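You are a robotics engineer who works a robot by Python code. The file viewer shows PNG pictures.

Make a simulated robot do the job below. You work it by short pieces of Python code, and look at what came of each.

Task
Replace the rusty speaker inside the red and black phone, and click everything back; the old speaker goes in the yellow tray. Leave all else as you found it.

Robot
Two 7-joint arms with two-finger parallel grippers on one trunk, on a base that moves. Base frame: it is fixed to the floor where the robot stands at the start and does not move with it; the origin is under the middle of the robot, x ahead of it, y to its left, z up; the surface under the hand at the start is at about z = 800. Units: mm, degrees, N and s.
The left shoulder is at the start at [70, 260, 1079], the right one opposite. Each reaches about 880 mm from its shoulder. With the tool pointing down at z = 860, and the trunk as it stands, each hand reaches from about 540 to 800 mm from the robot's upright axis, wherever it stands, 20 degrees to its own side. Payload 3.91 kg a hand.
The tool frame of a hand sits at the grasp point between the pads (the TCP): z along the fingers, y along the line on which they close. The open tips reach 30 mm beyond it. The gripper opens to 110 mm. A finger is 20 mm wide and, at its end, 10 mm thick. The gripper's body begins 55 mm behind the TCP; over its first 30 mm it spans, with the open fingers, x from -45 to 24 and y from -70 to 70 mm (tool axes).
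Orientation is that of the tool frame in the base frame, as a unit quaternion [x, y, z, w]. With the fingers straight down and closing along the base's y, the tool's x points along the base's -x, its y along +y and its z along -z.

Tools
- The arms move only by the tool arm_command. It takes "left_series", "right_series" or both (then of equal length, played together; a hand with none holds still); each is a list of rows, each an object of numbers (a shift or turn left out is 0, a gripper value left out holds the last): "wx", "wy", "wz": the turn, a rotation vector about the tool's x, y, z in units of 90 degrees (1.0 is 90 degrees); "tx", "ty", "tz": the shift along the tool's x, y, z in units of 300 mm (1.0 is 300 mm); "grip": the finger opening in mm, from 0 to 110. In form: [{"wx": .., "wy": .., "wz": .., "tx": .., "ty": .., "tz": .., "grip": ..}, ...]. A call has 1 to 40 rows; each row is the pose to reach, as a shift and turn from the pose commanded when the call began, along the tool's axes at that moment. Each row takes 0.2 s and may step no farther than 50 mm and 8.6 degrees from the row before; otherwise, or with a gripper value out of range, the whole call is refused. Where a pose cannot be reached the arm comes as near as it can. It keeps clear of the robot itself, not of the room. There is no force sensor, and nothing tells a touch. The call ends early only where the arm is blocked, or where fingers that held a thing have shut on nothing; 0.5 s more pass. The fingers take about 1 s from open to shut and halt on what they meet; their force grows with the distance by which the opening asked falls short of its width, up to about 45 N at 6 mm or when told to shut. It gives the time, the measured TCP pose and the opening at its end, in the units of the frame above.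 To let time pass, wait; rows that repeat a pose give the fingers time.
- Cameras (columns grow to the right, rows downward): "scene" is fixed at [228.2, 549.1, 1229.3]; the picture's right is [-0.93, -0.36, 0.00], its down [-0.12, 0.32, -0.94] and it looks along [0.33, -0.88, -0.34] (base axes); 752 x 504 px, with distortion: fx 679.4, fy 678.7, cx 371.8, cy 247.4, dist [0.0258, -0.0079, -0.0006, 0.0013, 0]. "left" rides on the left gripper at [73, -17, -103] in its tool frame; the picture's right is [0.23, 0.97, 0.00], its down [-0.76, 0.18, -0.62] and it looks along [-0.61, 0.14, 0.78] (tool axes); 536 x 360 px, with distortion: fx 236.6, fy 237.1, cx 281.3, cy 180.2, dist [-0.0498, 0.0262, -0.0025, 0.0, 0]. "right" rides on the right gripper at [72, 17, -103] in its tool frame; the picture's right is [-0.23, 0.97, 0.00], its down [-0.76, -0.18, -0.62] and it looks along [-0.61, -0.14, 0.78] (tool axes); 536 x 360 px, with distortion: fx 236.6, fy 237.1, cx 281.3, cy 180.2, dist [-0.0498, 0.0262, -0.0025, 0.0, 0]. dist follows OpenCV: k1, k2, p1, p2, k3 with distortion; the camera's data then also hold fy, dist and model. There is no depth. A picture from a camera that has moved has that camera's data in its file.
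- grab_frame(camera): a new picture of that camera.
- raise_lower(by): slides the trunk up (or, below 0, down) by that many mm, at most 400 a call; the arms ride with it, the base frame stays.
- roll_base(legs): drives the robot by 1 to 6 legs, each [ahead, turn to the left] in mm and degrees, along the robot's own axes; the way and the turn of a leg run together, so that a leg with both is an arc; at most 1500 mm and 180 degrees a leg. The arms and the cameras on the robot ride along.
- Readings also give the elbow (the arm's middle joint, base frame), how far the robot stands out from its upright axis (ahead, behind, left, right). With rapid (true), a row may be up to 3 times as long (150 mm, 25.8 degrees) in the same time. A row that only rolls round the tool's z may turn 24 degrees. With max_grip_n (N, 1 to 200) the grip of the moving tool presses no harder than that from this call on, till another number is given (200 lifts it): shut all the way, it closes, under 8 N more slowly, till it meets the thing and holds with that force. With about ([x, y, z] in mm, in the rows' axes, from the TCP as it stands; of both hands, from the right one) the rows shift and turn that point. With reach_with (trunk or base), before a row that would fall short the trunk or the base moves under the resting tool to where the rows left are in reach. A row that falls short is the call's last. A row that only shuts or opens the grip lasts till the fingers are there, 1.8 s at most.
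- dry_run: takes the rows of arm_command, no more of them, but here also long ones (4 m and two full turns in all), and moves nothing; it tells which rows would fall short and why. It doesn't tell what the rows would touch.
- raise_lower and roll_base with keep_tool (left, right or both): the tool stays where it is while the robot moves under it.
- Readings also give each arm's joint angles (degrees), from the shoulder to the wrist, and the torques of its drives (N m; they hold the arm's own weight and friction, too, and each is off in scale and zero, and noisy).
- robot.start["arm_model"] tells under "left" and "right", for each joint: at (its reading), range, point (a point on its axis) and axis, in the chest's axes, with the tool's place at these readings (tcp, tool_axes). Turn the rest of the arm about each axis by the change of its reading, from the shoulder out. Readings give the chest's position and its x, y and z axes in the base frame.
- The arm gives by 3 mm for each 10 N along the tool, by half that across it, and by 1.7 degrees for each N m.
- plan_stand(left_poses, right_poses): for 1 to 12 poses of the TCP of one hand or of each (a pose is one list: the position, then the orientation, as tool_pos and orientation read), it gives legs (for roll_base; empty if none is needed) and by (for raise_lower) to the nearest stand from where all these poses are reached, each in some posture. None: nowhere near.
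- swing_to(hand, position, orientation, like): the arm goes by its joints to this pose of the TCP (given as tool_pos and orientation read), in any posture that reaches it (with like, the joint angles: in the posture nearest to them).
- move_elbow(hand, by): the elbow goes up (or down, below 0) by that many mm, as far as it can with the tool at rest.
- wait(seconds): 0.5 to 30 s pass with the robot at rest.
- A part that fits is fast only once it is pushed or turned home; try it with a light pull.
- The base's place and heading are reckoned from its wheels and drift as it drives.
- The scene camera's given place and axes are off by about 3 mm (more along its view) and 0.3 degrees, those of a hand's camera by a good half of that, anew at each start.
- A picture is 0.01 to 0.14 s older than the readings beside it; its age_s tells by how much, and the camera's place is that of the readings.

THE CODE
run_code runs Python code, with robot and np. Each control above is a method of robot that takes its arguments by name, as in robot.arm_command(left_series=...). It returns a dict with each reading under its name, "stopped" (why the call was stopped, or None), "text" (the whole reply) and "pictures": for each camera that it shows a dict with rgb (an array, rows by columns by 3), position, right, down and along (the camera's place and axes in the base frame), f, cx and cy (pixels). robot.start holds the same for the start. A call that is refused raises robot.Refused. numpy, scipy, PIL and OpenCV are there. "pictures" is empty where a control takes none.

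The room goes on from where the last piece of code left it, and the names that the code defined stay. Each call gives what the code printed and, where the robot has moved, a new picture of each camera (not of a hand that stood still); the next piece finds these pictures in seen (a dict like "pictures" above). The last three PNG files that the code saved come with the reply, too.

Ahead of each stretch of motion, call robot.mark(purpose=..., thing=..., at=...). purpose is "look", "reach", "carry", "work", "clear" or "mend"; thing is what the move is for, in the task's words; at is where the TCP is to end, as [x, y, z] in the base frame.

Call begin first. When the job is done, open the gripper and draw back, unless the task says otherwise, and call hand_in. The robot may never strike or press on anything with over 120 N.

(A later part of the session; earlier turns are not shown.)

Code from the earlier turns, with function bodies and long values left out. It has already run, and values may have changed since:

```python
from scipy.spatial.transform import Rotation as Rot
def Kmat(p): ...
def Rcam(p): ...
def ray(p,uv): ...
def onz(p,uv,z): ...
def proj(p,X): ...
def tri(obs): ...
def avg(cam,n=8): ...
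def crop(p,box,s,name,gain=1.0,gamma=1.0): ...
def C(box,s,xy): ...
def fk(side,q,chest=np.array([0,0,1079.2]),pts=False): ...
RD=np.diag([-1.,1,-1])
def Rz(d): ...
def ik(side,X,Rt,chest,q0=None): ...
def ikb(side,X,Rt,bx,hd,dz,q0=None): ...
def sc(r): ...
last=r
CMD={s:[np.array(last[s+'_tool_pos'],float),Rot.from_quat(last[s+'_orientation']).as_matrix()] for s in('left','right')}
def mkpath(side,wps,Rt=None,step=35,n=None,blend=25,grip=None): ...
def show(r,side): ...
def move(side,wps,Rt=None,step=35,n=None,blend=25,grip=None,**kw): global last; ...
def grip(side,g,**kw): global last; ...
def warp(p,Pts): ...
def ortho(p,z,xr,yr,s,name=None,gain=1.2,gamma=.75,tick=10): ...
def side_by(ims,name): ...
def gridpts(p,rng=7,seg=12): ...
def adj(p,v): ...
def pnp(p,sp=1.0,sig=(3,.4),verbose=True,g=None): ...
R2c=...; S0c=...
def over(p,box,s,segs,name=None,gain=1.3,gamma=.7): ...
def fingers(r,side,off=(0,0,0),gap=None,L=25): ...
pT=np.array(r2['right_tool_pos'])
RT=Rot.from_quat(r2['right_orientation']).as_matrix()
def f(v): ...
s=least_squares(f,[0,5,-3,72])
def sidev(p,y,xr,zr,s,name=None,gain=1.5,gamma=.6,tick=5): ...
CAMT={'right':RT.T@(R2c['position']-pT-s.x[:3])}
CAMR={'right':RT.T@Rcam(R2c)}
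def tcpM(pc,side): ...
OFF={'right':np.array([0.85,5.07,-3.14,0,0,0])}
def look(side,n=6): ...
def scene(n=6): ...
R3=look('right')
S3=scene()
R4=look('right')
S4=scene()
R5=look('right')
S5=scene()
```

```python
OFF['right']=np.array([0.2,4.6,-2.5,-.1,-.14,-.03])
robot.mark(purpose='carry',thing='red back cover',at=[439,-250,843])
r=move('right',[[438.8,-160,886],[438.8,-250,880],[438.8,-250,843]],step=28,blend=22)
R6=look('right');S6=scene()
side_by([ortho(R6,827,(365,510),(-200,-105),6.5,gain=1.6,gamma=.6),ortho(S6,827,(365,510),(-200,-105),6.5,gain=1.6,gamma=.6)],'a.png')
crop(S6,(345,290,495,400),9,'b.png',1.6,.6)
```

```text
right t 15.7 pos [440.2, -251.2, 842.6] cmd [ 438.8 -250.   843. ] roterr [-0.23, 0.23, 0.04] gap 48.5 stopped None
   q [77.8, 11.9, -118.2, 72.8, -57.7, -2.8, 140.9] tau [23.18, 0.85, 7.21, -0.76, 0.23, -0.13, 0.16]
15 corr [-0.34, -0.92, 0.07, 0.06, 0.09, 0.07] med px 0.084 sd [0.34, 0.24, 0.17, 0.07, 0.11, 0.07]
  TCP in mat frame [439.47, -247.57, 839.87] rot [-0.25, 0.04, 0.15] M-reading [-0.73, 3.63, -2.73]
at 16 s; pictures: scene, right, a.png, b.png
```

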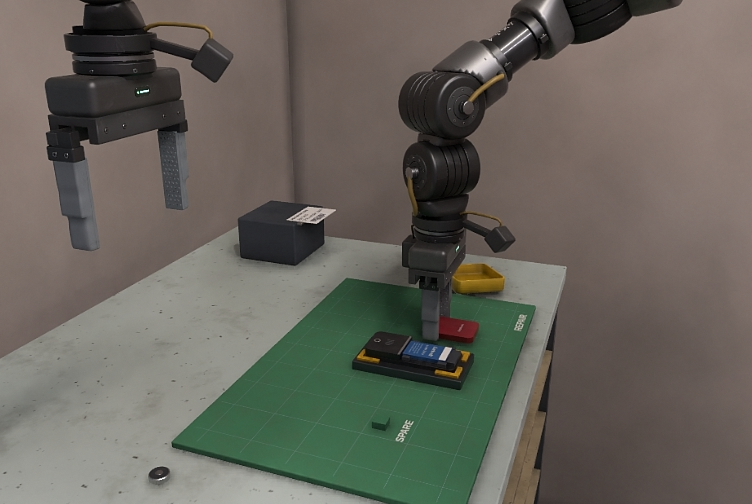

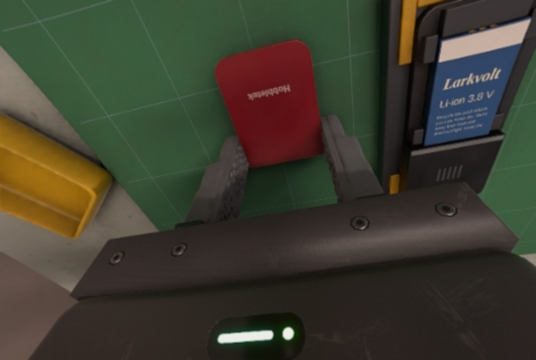

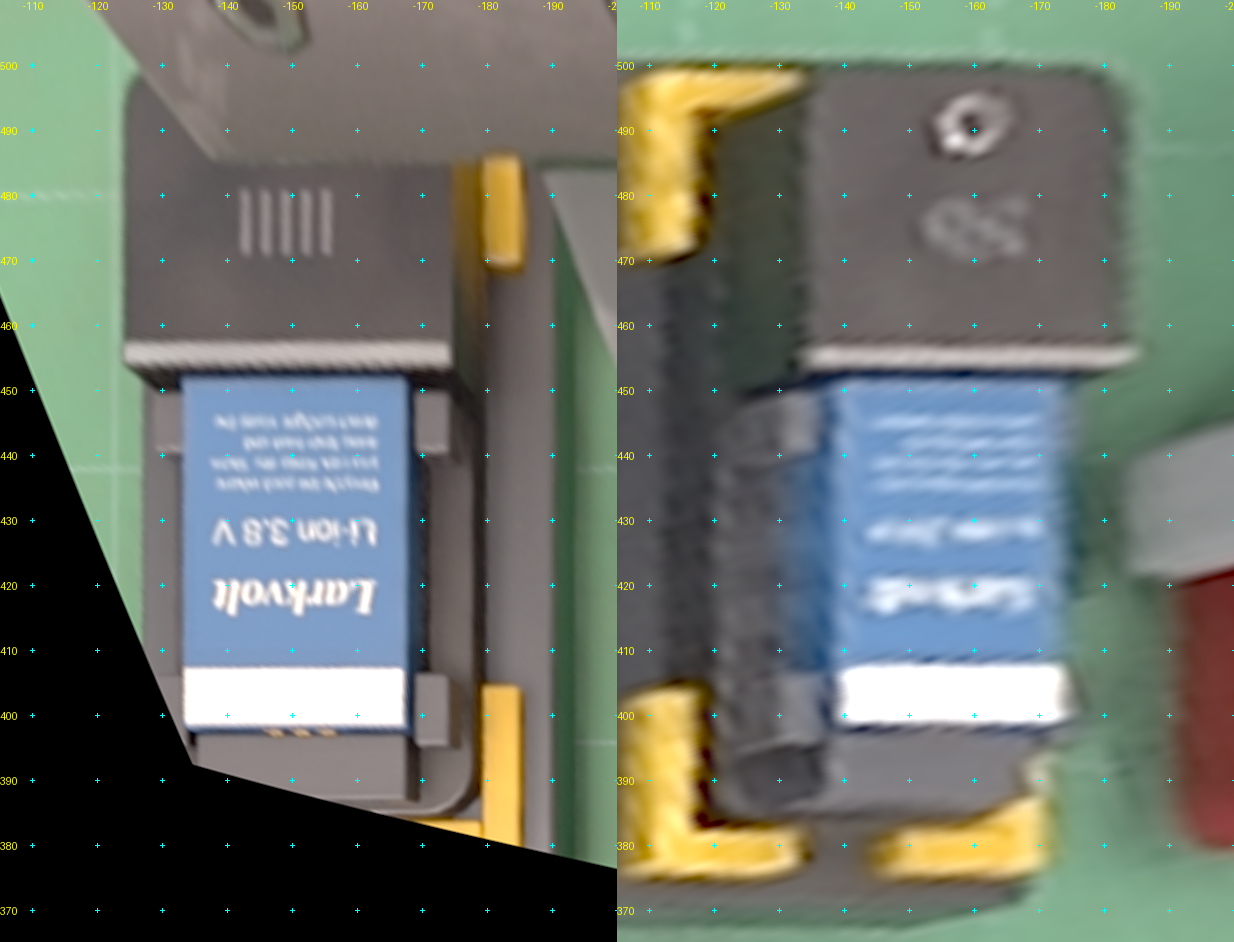

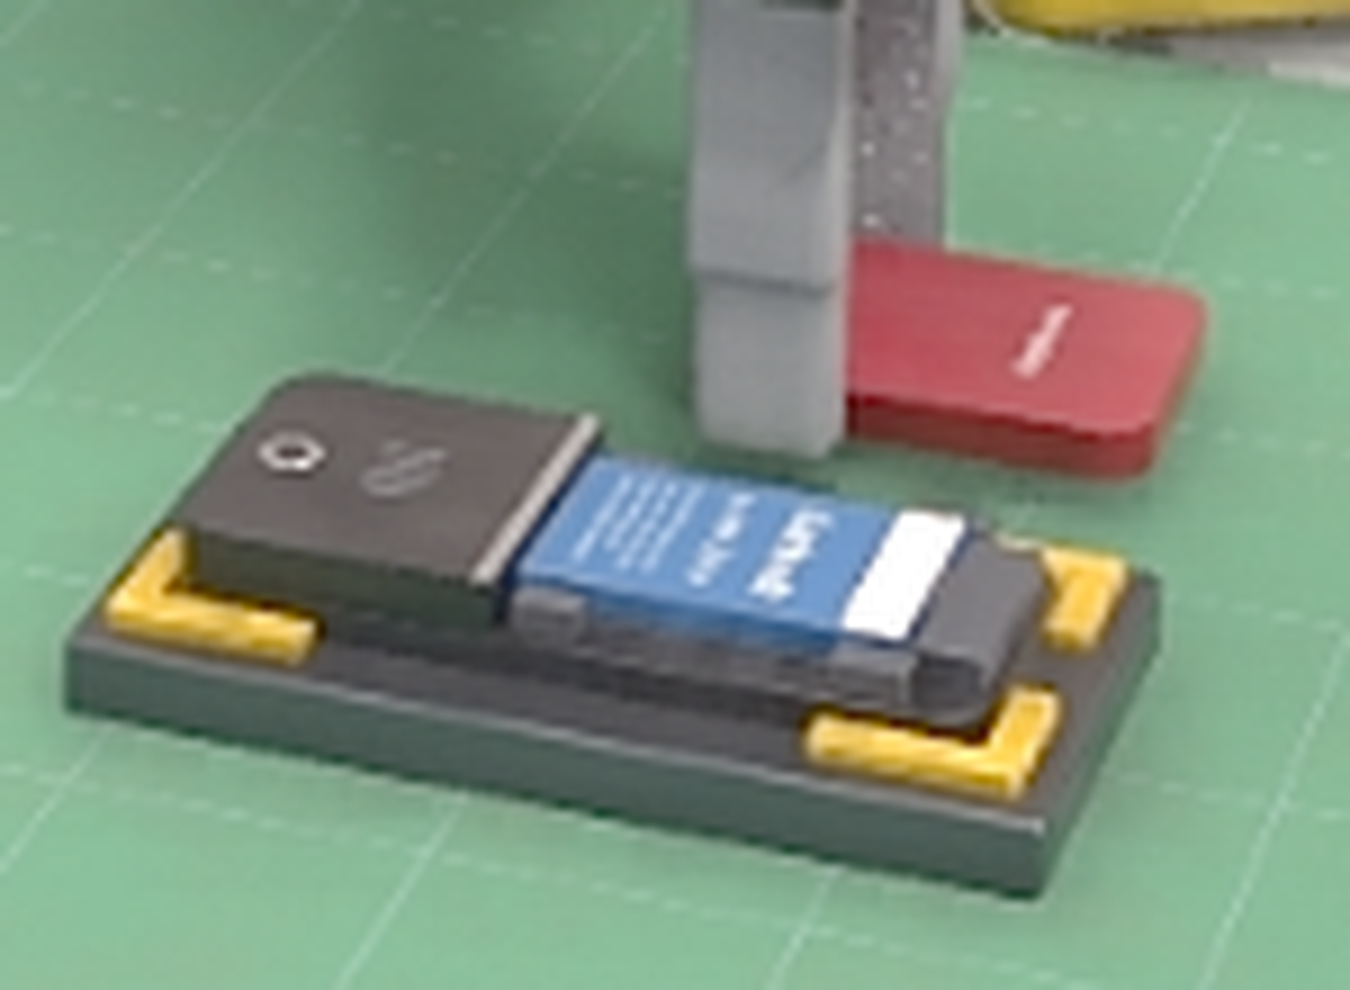

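```python
R6b=dict(R6,rgb=avg('right',20)['rgb']);S6=scene(20)
crop(R6b,(385,95,515,205),10,'a.png',2.2,.6)
crop(R6b,(385,0,536,100),9,'b.png',2.2,.6)
sidev(S6,-129,(375,505),(810,850),11,'c.png',2.2,.6)
```

```text
at 16 s; pictures: a.png, b.png, c.png
```

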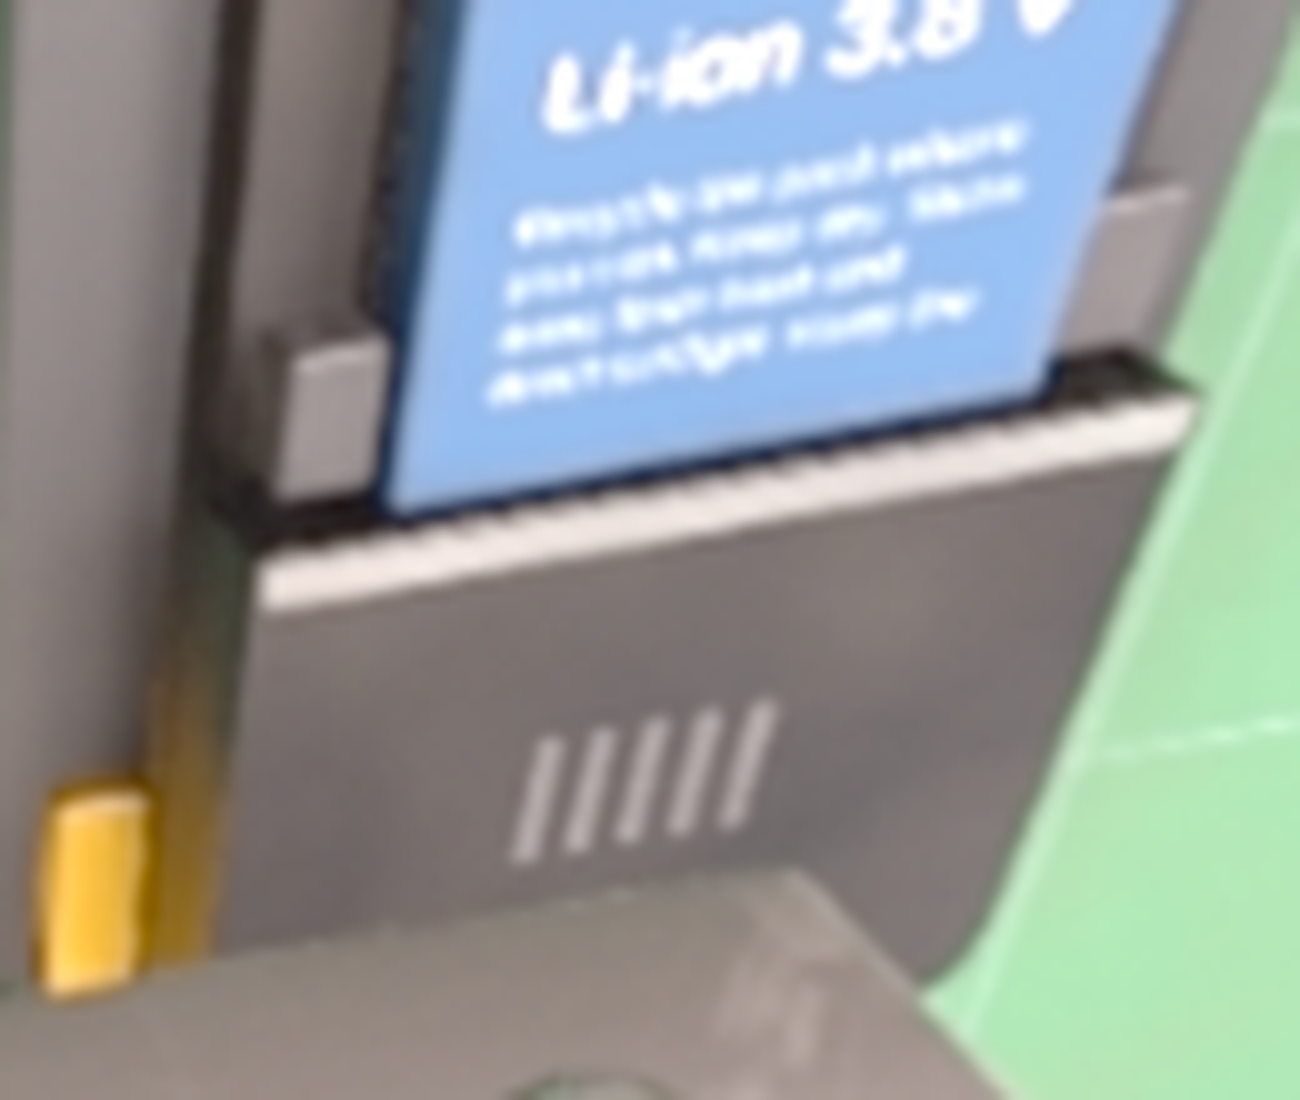

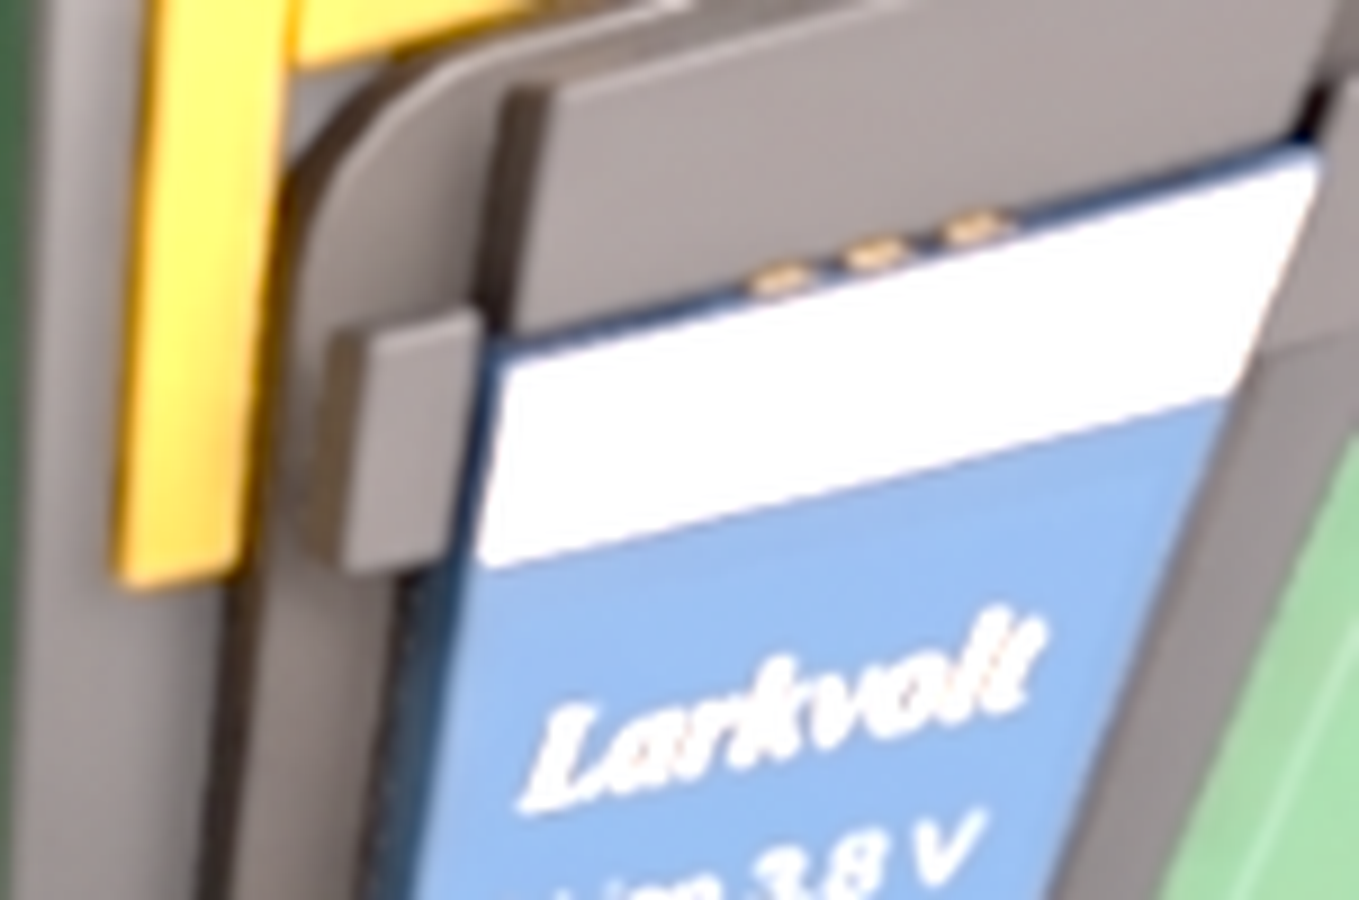

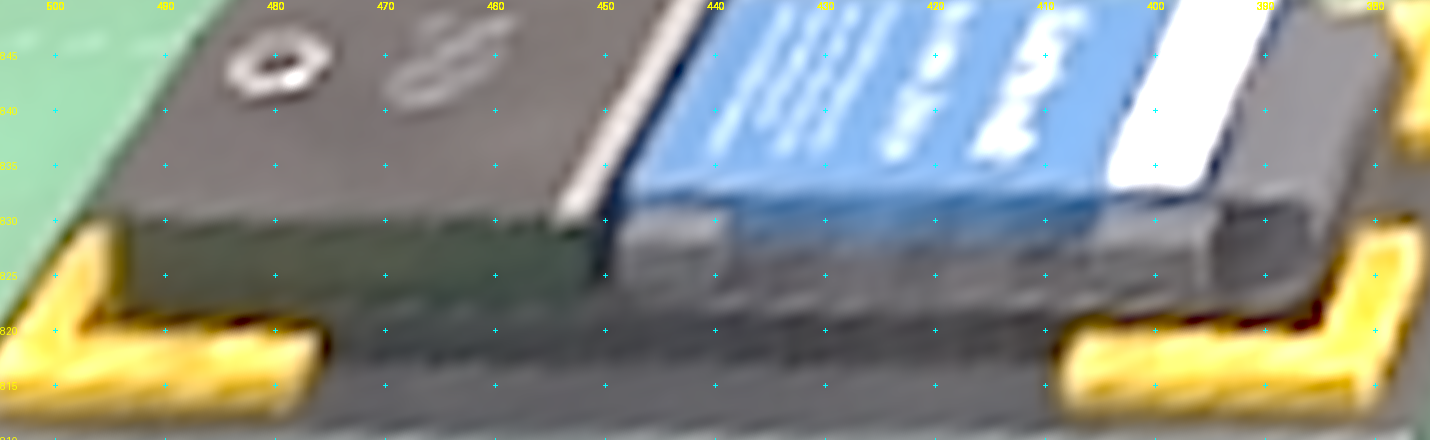

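```python
robot.mark(purpose='carry',thing='red back cover',at=[439,-250,839.6])
r=move('right',[[438.8,-250,839.6]],n=1)
R7=look('right')
RED_CMD=[CMD['right'][0].copy(),CMD['right'][1].copy()]
robot.mark(purpose='clear',thing='red back cover',at=[439,-250,839.6])
r=grip('right',64)
R8=look('right')
robot.mark(purpose='reach',thing='black cap of the phone',at=[473.5,-154.5,858])
r=move('right',[[438.8,-250,884],[473.5,-154.6,884],[473.5,-154.6,858]],step=28,blend=20)
R9=look('right');S9=scene()
side_by([ortho(R7,813.8,(365,470),(-290,-205),6),ortho(R8,813.8,(365,470),(-290,-205),6)],'b.png')
side_by([ortho(R9,831.3,(385,530),(-215,-90),5.5),crop(S9,(335,300,475,400),6,'tmp.jpg',1.3,.7)],'a.png')
```

```text
right t 16.3 pos [440.3, -250.0, 838.9] cmd [ 438.8 -250.   839.6] roterr [-0.23, 0.23, 0.04] gap 48.5 stopped None
   q [77.4, 11.8, -118.2, 72.3, -57.4, -2.9, 140.6] tau [23.8, -0.1, 7.09, -1.03, 0.21, -0.13, 0.21]
14 corr [0.37, -0.38, -0.05, -0.12, 0.14, 0.04] med px 0.037 sd [0.33, 0.32, 0.19, 0.11, 0.11, 0.07]
  TCP in mat frame [439.77, -247.7, 835.92] rot [-0.33, -0.07, 0.13] M-reading [-0.53, 2.3, -2.98]
right t 16.8 pos [440.1, -249.8, 838.7] cmd [ 438.8 -250.   839.6] roterr [-0.23, 0.23, 0.04] gap 63.3 stopped None
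   q [78.0, 11.4, -119.8, 72.6, -56.3, -2.2, 141.4] tau [24.37, -0.18, 7.43, -1.96, 0.19, -0.02, 0.11]
14 corr [-0.22, -0.06, -0.43, -0.12, 0.09, 0.12] med px 0.048 sd [0.34, 0.32, 0.2, 0.11, 0.11, 0.07]
  TCP in mat frame [439.02, -247.0, 835.33] rot [-0.35, -0.13, 0.23] M-reading [-1.08, 2.8, -3.37]
right t 18.9 pos [474.5, -155.9, 857.0] cmd [ 473.5 -154.6  858. ] roterr [-0.34, 0.34, -0.07] gap 63.3 stopped None
   q [78.0, -2.8, -117.9, 59.3, -60.8, 3.0, 143.6] tau [24.08, -0.95, 7.23, -1.73, 0.26, -0.14, 0.23]
40 corr [0.91, -0.18, -0.47, 0.05, 0.02, 0.01] med px 0.131 sd [0.19, 0.17, 0.12, 0.04, 0.07, 0.02]
  TCP in mat frame [473.86, -152.45, 853.65] rot [-0.2, 0.02, 0.14] M-reading [-0.64, 3.45, -3.35]
at 19 s; pictures: scene, right, b.png, a.png
```

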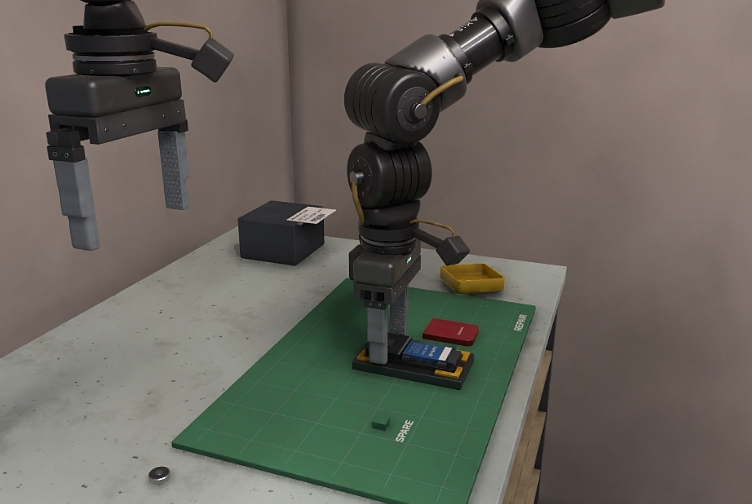

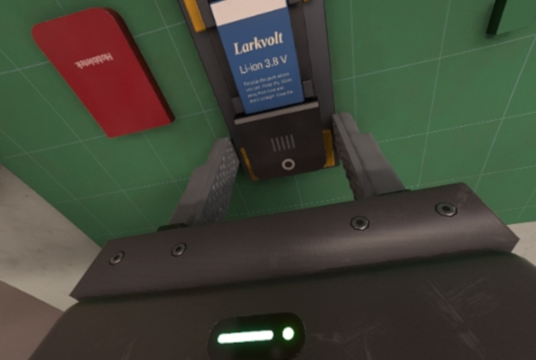

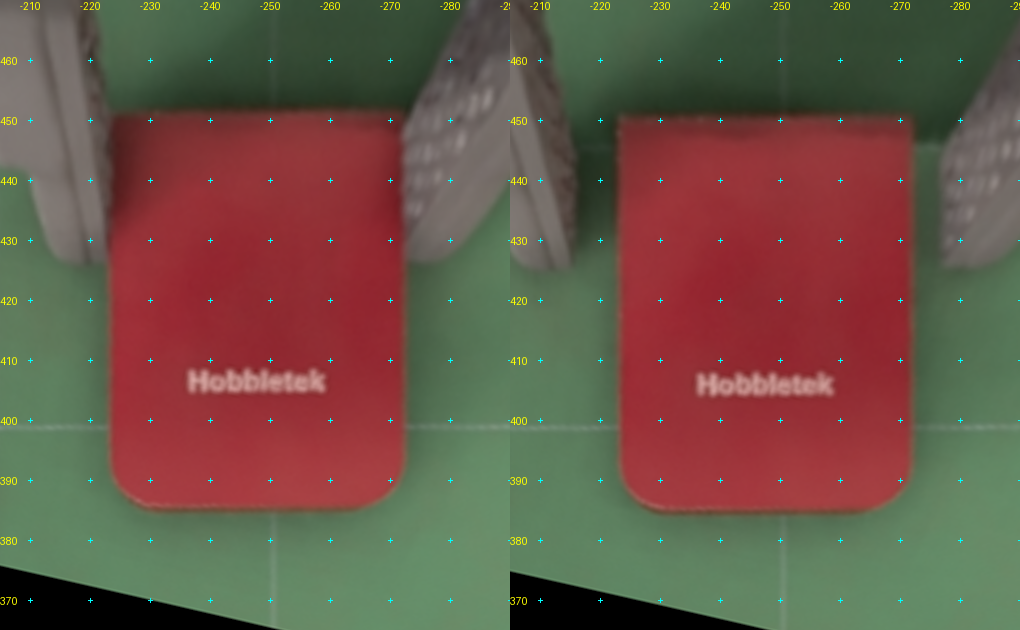

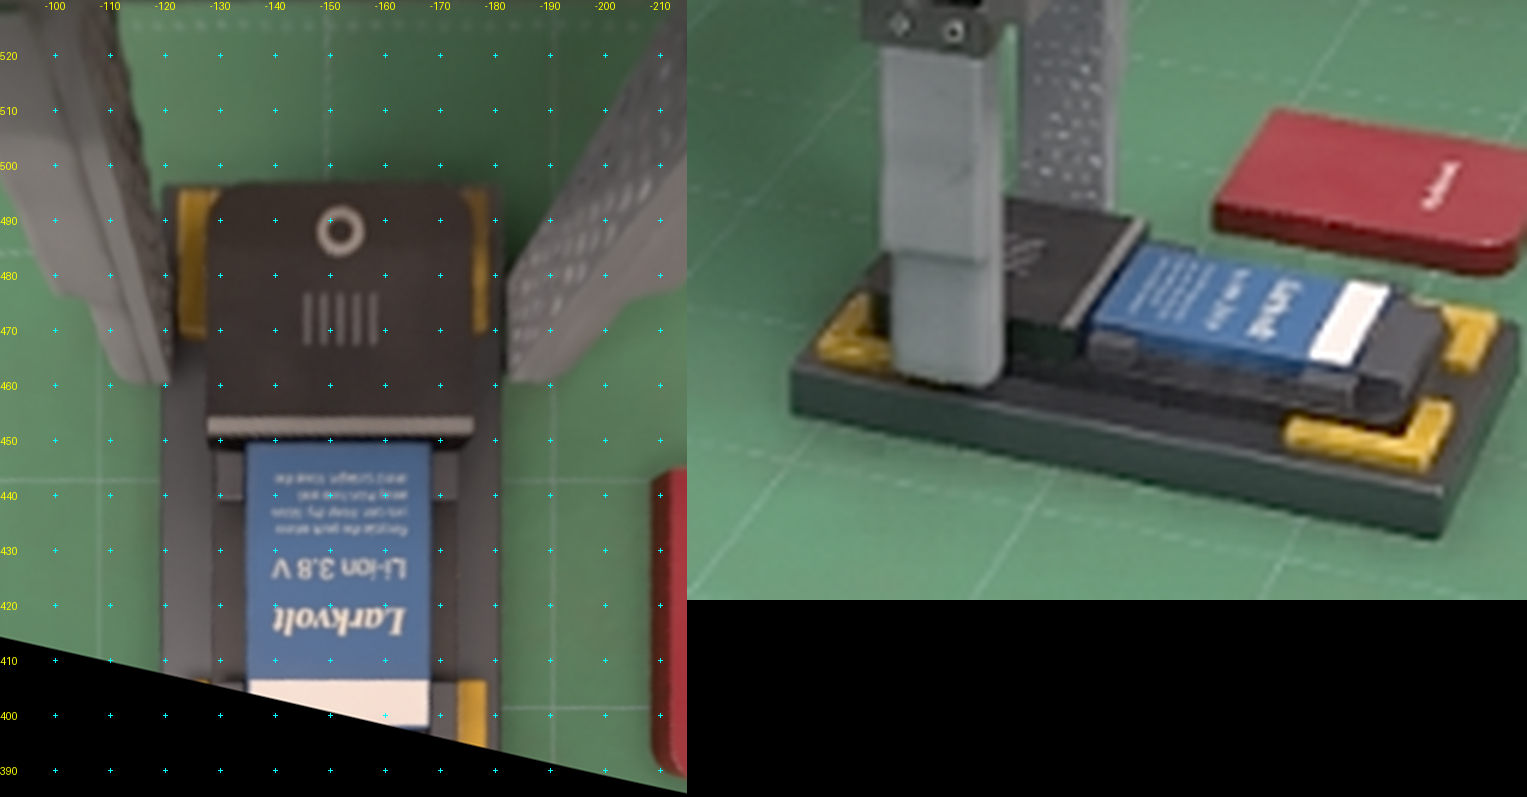

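```python
r=move('right',[CMD['right'][0]+[0,0.5,0.6]],n=1,grip=56)
r=grip('right',0,max_grip_n=25)
R10=look('right')
CAP_CMD=[CMD['right'][0].copy(),CMD['right'][1].copy()]
robot.mark(purpose='work',thing='black cap of the phone',at=[473.5,-154,863.6])
r=move('right',[CMD['right'][0]+[0,0,5]],n=3)
R11=look('right');S11=scene()
side_by([ortho(R10,831.3,(405,530),(-195,-110),5.5),ortho(R11,831.3+R11['tcp'][2]-R10['tcp'][2],(405,530),(-195,-110),5.5),crop(S11,(335,300,445,400),6,'tmp.jpg',1.3,.7)],'a.png')
```

```text
right t 19.5 pos [474.5, -154.4, 856.0] cmd [ 473.5 -154.1  858.6] roterr [-0.34, 0.34, -0.07] gap 58.6 stopped None
   q [78.0, -2.9, -117.8, 59.4, -60.9, 2.9, 143.8] tau [24.02, -0.88, 6.71, -1.87, 0.17, -0.07, 0.19]
right t 20.4 pos [474.7, -154.7, 855.9] cmd [ 473.5 -154.1  858.6] roterr [-0.34, 0.23, -0.07] gap 48.8 stopped None
   q [78.0, -2.8, -117.7, 59.4, -60.9, 2.8, 143.8] tau [23.64, -1.11, 6.69, -2.58, 0.31, -0.12, 0.13]
39 corr [-1.73, -0.41, -1.36, 0.05, -0.15, 0.06] med px 0.105 sd [0.21, 0.15, 0.13, 0.03, 0.07, 0.02]
  TCP in mat frame [473.78, -151.78, 854.47] rot [-0.11, -0.25, 0.09] M-reading [-0.92, 2.92, -1.43]
right t 21.4 pos [473.7, -153.8, 861.0] cmd [ 473.5 -154.1  863.6] roterr [-0.23, 0.11, -0.07] gap 48.5 stopped None
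   q [78.5, -2.5, -117.3, 60.5, -61.3, 2.5, 144.3] tau [24.05, -0.59, 7.39, -1.42, 0.02, 0.07, 0.1]
51 corr [-1.02, -0.42, -0.52, 0.06, 0.02, 0.03] med px 0.08 sd [0.14, 0.14, 0.11, 0.03, 0.05, 0.02]
  TCP in mat frame [473.14, -151.19, 858.49] rot [-0.19, -0.21, 0.12] M-reading [-0.56, 2.61, -2.51]
at 21 s; pictures: scene, right, a.png
```

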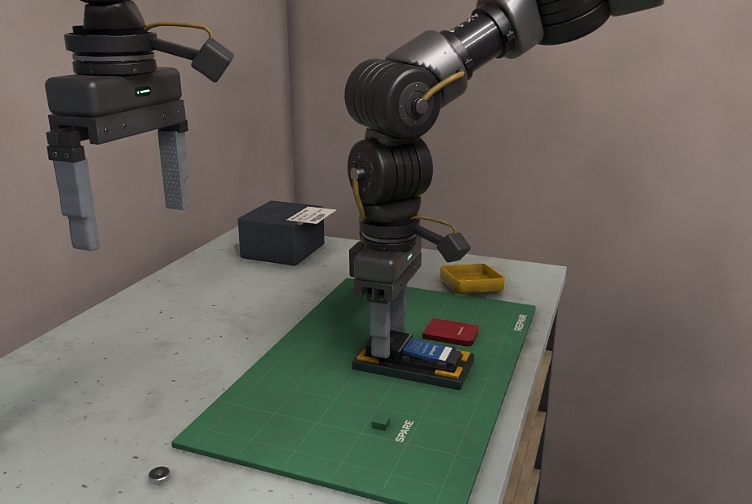

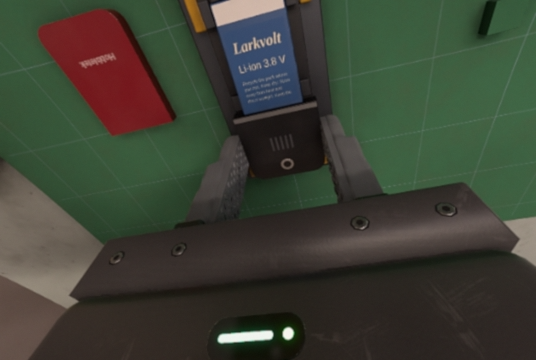

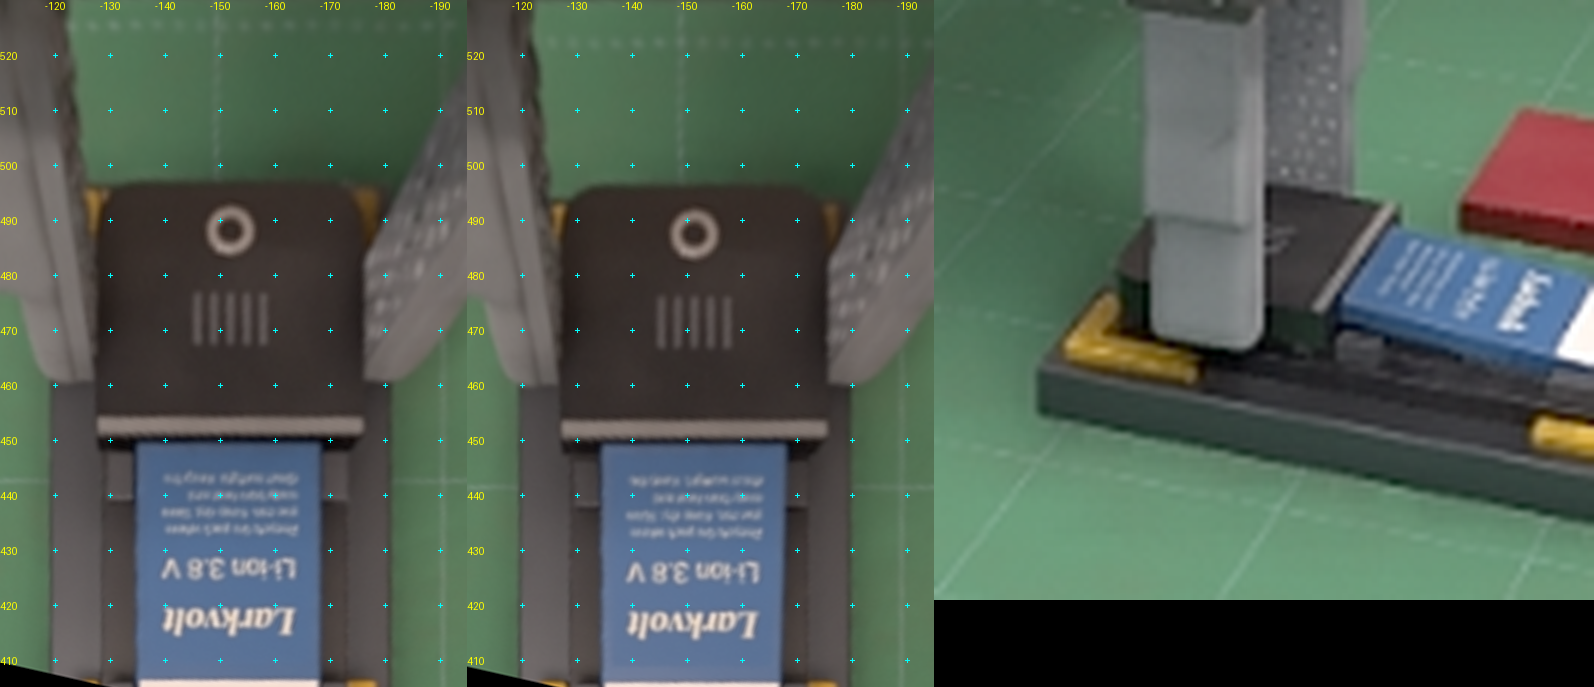

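```python
robot.mark(purpose='mend',thing='black cap of the phone',at=[473.5,-154,858.6])
r=move('right',[CAP_CMD[0]],n=2)
R12=look('right')
r=grip('right',62)
robot.mark(purpose='reach',thing='battery of the phone',at=[423,-154.5,858])
r=move('right',[[423.3,-154.5,858.2]],step=22)
R13=look('right');S13=scene()
side_by([ortho(R12,829.2,(375,505),(-195,-110),5.5),ortho(R13,829.2,(375,505),(-195,-110),5.5),crop(S13,(355,300,475,400),5.5,'tmp.jpg',1.3,.7)],'a.png')
```

```text
right t 22.1 pos [474.6, -155.3, 856.2] cmd [ 473.5 -154.1  858.6] roterr [-0.23, 0.11, -0.07] gap 48.5 stopped None
   q [78.0, -2.8, -117.5, 59.5, -61.1, 2.6, 143.7] tau [23.04, -1.72, 6.65, -2.14, 0.32, -0.01, 0.16]
42 corr [-0.88, -0.85, -0.67, 0.09, 0.06, -0.03] med px 0.107 sd [0.19, 0.15, 0.12, 0.03, 0.07, 0.02]
  TCP in mat frame [473.77, -151.45, 855.96] rot [-0.2, -0.15, 0.11] M-reading [-0.83, 3.85, -0.24]
right t 22.7 pos [474.8, -154.4, 856.1] cmd [ 473.5 -154.1  858.6] roterr [-0.23, 0.11, -0.07] gap 62.5 stopped None
   q [77.9, -2.8, -117.6, 59.5, -61.0, 2.5, 143.7] tau [23.74, -1.66, 6.57, -2.41, 0.06, -0.02, 0.14]
right t 23.7 pos [423.9, -155.5, 856.6] cmd [ 423.3 -154.5  858.2] roterr [-0.23, -0.0, -0.07] gap 62.5 stopped None
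   q [78.4, 2.5, -116.6, 76.3, -61.3, -5.2, 153.0] tau [22.71, -0.67, 8.18, -1.42, 0.07, 0.0, 0.06]
39 corr [0.63, -1.74, -0.94, 0.04, 0.01, 0.05] med px 0.12 sd [0.18, 0.13, 0.11, 0.03, 0.06, 0.02]
  TCP in mat frame [423.28, -151.57, 853.73] rot [-0.27, -0.32, 0.12] M-reading [-0.62, 3.93, -2.87]
at 24 s; pictures: scene, right, a.png
```

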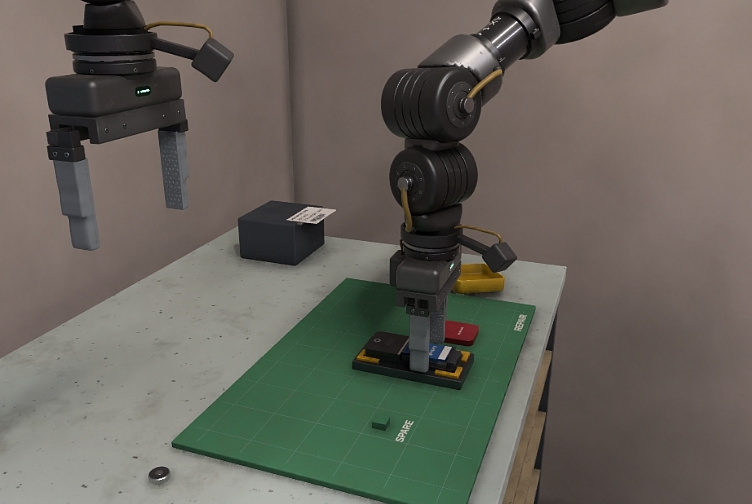

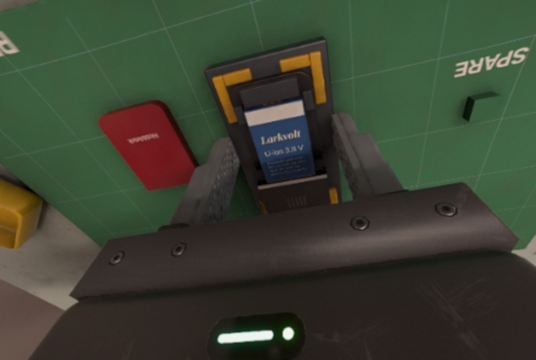

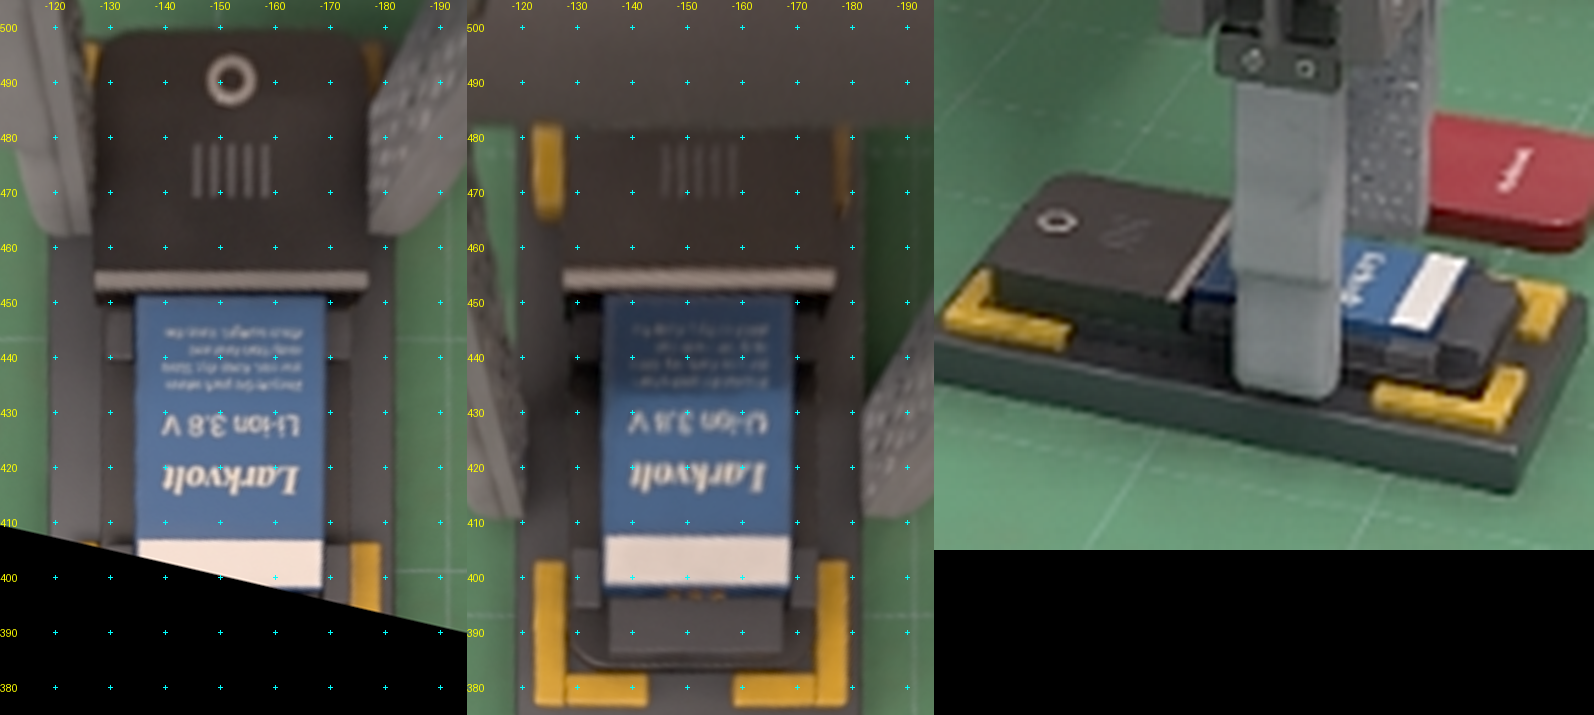

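```python
r=move('right',[CMD['right'][0]+[0,-0.2,1.0]],n=1,grip=46)
r=grip('right',0,max_grip_n=20)
R14=look('right')
BAT_CMD=[CMD['right'][0].copy(),CMD['right'][1].copy()]
robot.mark(purpose='work',thing='battery of the phone',at=[423,-154.7,874])
r=move('right',[CMD['right'][0]+[0,0,15]],n=4)
R15=look('right');S15=scene()
side_by([ortho(R14,830.2,(375,505),(-195,-110),5.5),ortho(R15,830.2+R15['tcp'][2]-R14['tcp'][2],(375,505),(-195,-110),5.5),crop(S15,(355,300,475,400),5.5,'tmp.jpg',1.5,.6)],'a.png')
sidev(S15,R15['tcp'][1]+17,(375,505),(810,860),11,'c.png',1.8,.6)
```

```text
right t 24.6 pos [422.4, -155.5, 858.8] cmd [ 423.3 -154.7  859.2] roterr [-0.23, 0.11, -0.07] gap 48.5 stopped None
   q [78.6, 2.5, -116.5, 76.4, -61.5, -5.0, 153.1] tau [22.77, -0.42, 7.54, -0.88, 0.18, -0.02, 0.17]
right t 25.9 pos [422.2, -155.8, 858.4] cmd [ 423.3 -154.7  859.2] roterr [-0.23, 0.23, -0.07] gap 33.0 stopped None
   q [78.5, 2.5, -116.5, 76.2, -61.5, -5.0, 153.0] tau [23.49, -1.08, 8.0, -1.11, 0.06, -0.06, 0.16]
41 corr [-0.65, -1.67, -1.25, -0.05, 0.03, 0.01] med px 0.11 sd [0.18, 0.13, 0.11, 0.03, 0.06, 0.02]
  TCP in mat frame [423.05, -151.89, 855.17] rot [-0.25, -0.13, 0.1] M-reading [0.85, 3.91, -3.23]
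right t 27.1 pos [423.4, -155.4, 873.1] cmd [ 423.3 -154.7  874.2] roterr [-0.23, 0.23, -0.07] gap 33.0 stopped None
   q [79.9, 3.3, -115.4, 78.4, -63.0, -4.8, 154.1] tau [22.69, -1.23, 8.04, -1.09, 0.14, 0.05, 0.21]
54 corr [-0.11, -0.1, -1.29, 0.08, 0.03, 0.04] med px 0.089 sd [0.17, 0.13, 0.11, 0.02, 0.05, 0.02]
  TCP in mat frame [422.97, -152.53, 869.71] rot [-0.28, -0.11, 0.13] M-reading [-0.43, 2.87, -3.39]
at 27 s; pictures: scene, right, a.png, c.png
```

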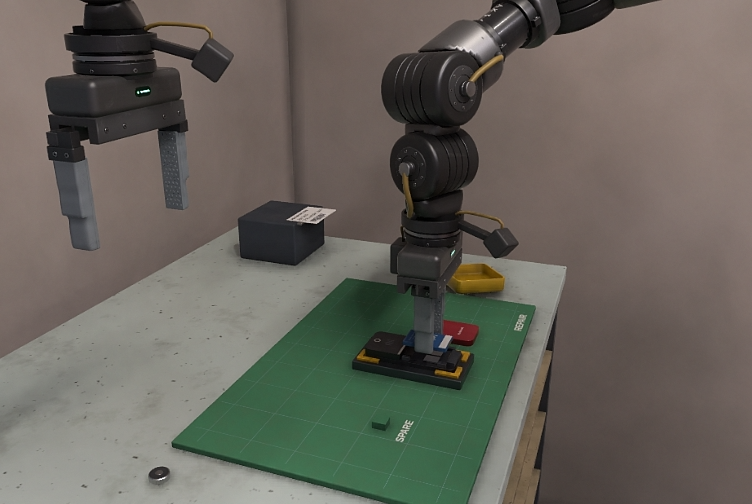

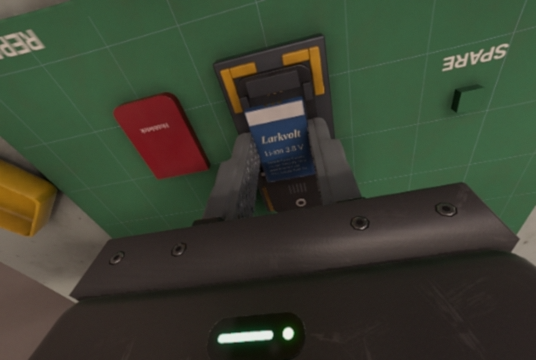

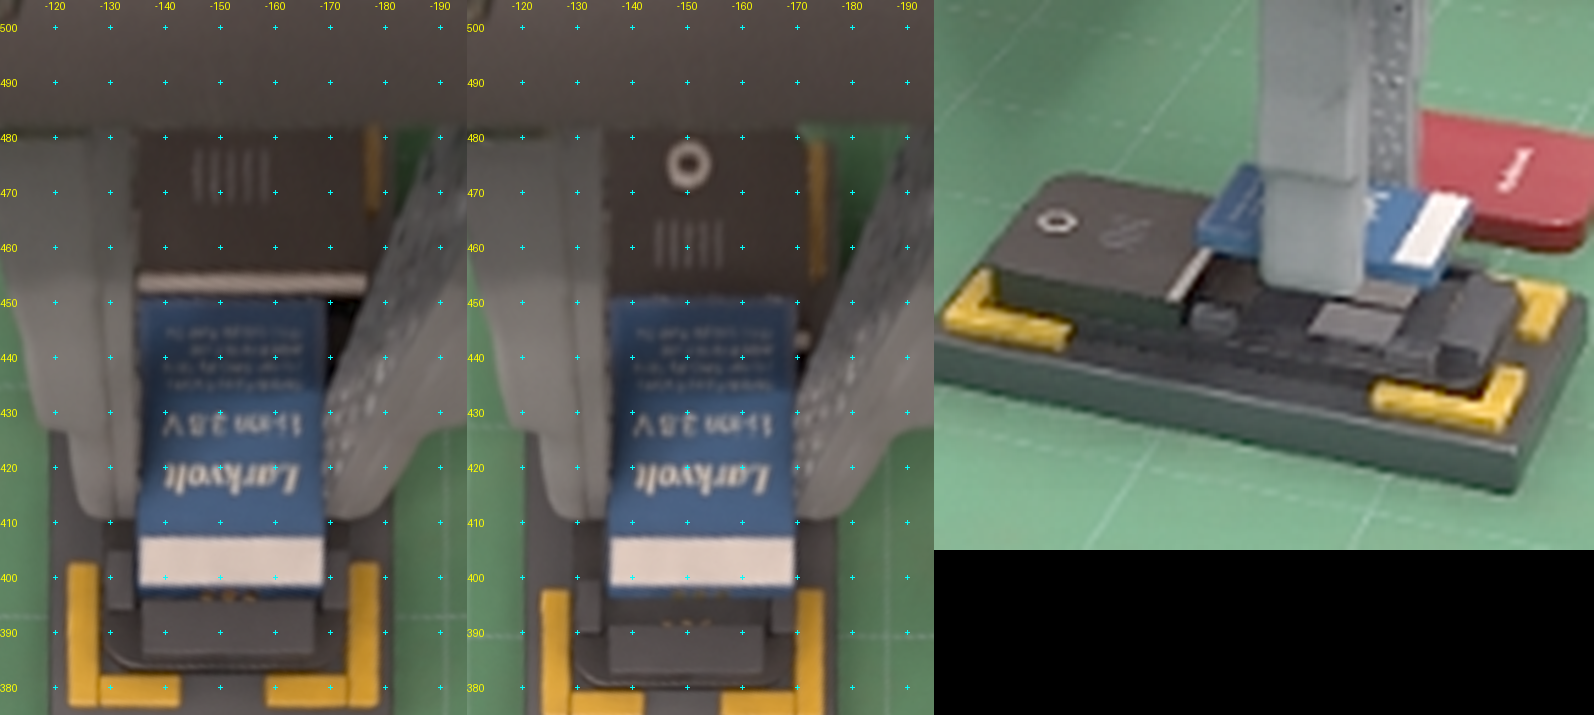

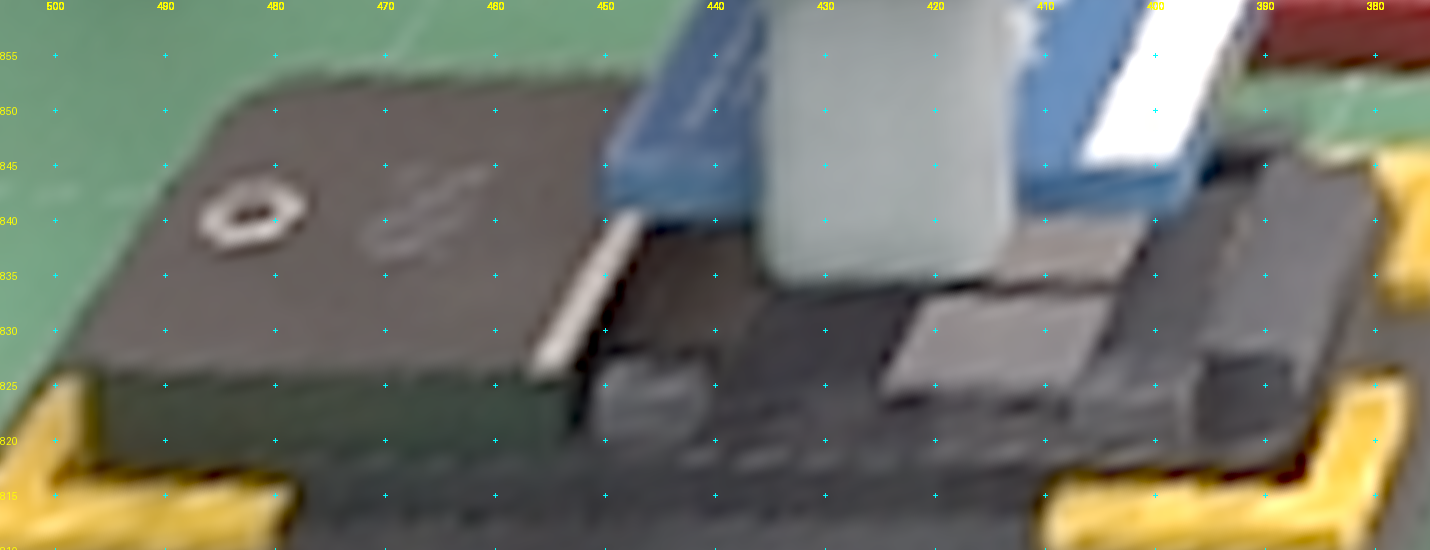

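```python
robot.mark(purpose='carry',thing='battery of the phone',at=[423.3,-76,839.4])
r=move('right',[[423.3,-76,876],[423.3,-76,839.6]],step=24,blend=20)
R16=look('right')
side_by([ortho(R16,824,(375,505),(-195,-110),7,gain=2,gamma=.6),ortho(scene(),824,(375,505),(-195,-110),7,gain=2,gamma=.6)],'b.png')
if R16['tcp'][2]<836.8:
    BATDOWN_CMD=CMD['right'][0].copy()
    robot.mark(purpose='clear',thing='battery of the phone',at=[423.3,-76,839.4])
    r=grip('right',48)
    R17=look('right')
    robot.mark(purpose='reach',thing='black cap of the phone',at=[473.5,-154.1,859.6])
    rows,new=mkpath('right',[[423.3,-76,882],[473.5,-154.3,882],[473.5,-154.3,859.8]],step=26,blend=18)
    for i,w in enumerate(rows): w['grip']=48. if i<1 else 64.
    last=r=robot.arm_command(right_series=rows);CMD['right']=new;show(r,'right')
    R18=look('right');S18=scene()
    side_by([ortho(R17,810,(375,475),(-110,-35),6),ortho(R18,832.3,(405,530),(-195,-110),5.5),crop(S18,(335,300,455,420),5,'tmp.jpg',1.3,.7)],'a.png')
```

```text
right t 28.7 pos [424.4, -76.9, 837.9] cmd [423.3 -76.  839.6] roterr [-0.11, -0.11, -0.07] gap 33.0 stopped None
   q [73.0, -8.2, -113.5, 64.0, -64.1, -6.4, 152.1] tau [21.45, -2.86, 7.13, -0.8, 0.3, -0.05, 0.15]
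22 corr [-0.24, -1.45, 0.75, 0.07, 0.14, 0.13] med px 0.045 sd [0.2, 0.11, 0.11, 0.03, 0.08, 0.02]
  TCP in mat frame [423.03, -73.19, 835.5] rot [-0.08, -0.27, 0.14] M-reading [-1.37, 3.71, -2.4]
right t 29.2 pos [423.3, -76.6, 838.2] cmd [423.3 -76.  839.6] roterr [-0.11, -0.11, -0.07] gap 48.1 stopped None
   q [73.0, -8.1, -113.4, 64.3, -64.1, -6.5, 152.2] tau [21.38, -2.62, 7.24, -1.11, 0.19, -0.1, 0.14]
21 corr [-0.09, -1.07, 0.09, -0.01, 0.01, 0.03] med px 0.036 sd [0.18, 0.11, 0.1, 0.03, 0.07, 0.02]
  TCP in mat frame [422.7, -73.7, 835.25] rot [-0.03, -0.29, 0.09] M-reading [-0.6, 2.9, -2.95]
right t 31.3 pos [474.5, -155.5, 858.8] cmd [ 473.5 -154.3  859.8] roterr [-0.11, 0.11, -0.07] gap 64.3 stopped None
   q [76.9, -2.1, -114.4, 59.0, -63.0, 0.5, 141.8] tau [23.8, -0.43, 7.22, -1.39, 0.25, -0.15, 0.13]
37 corr [0.72, -0.35, 0.33, 0.06, 0.0, 0.03] med px 0.088 sd [0.21, 0.15, 0.12, 0.03, 0.07, 0.02]
  TCP in mat frame [473.92, -151.7, 855.26] rot [-0.1, -0.17, 0.18] M-reading [-0.58, 3.8, -3.54]
at 31 s; pictures: scene, right, b.png, a.png
```

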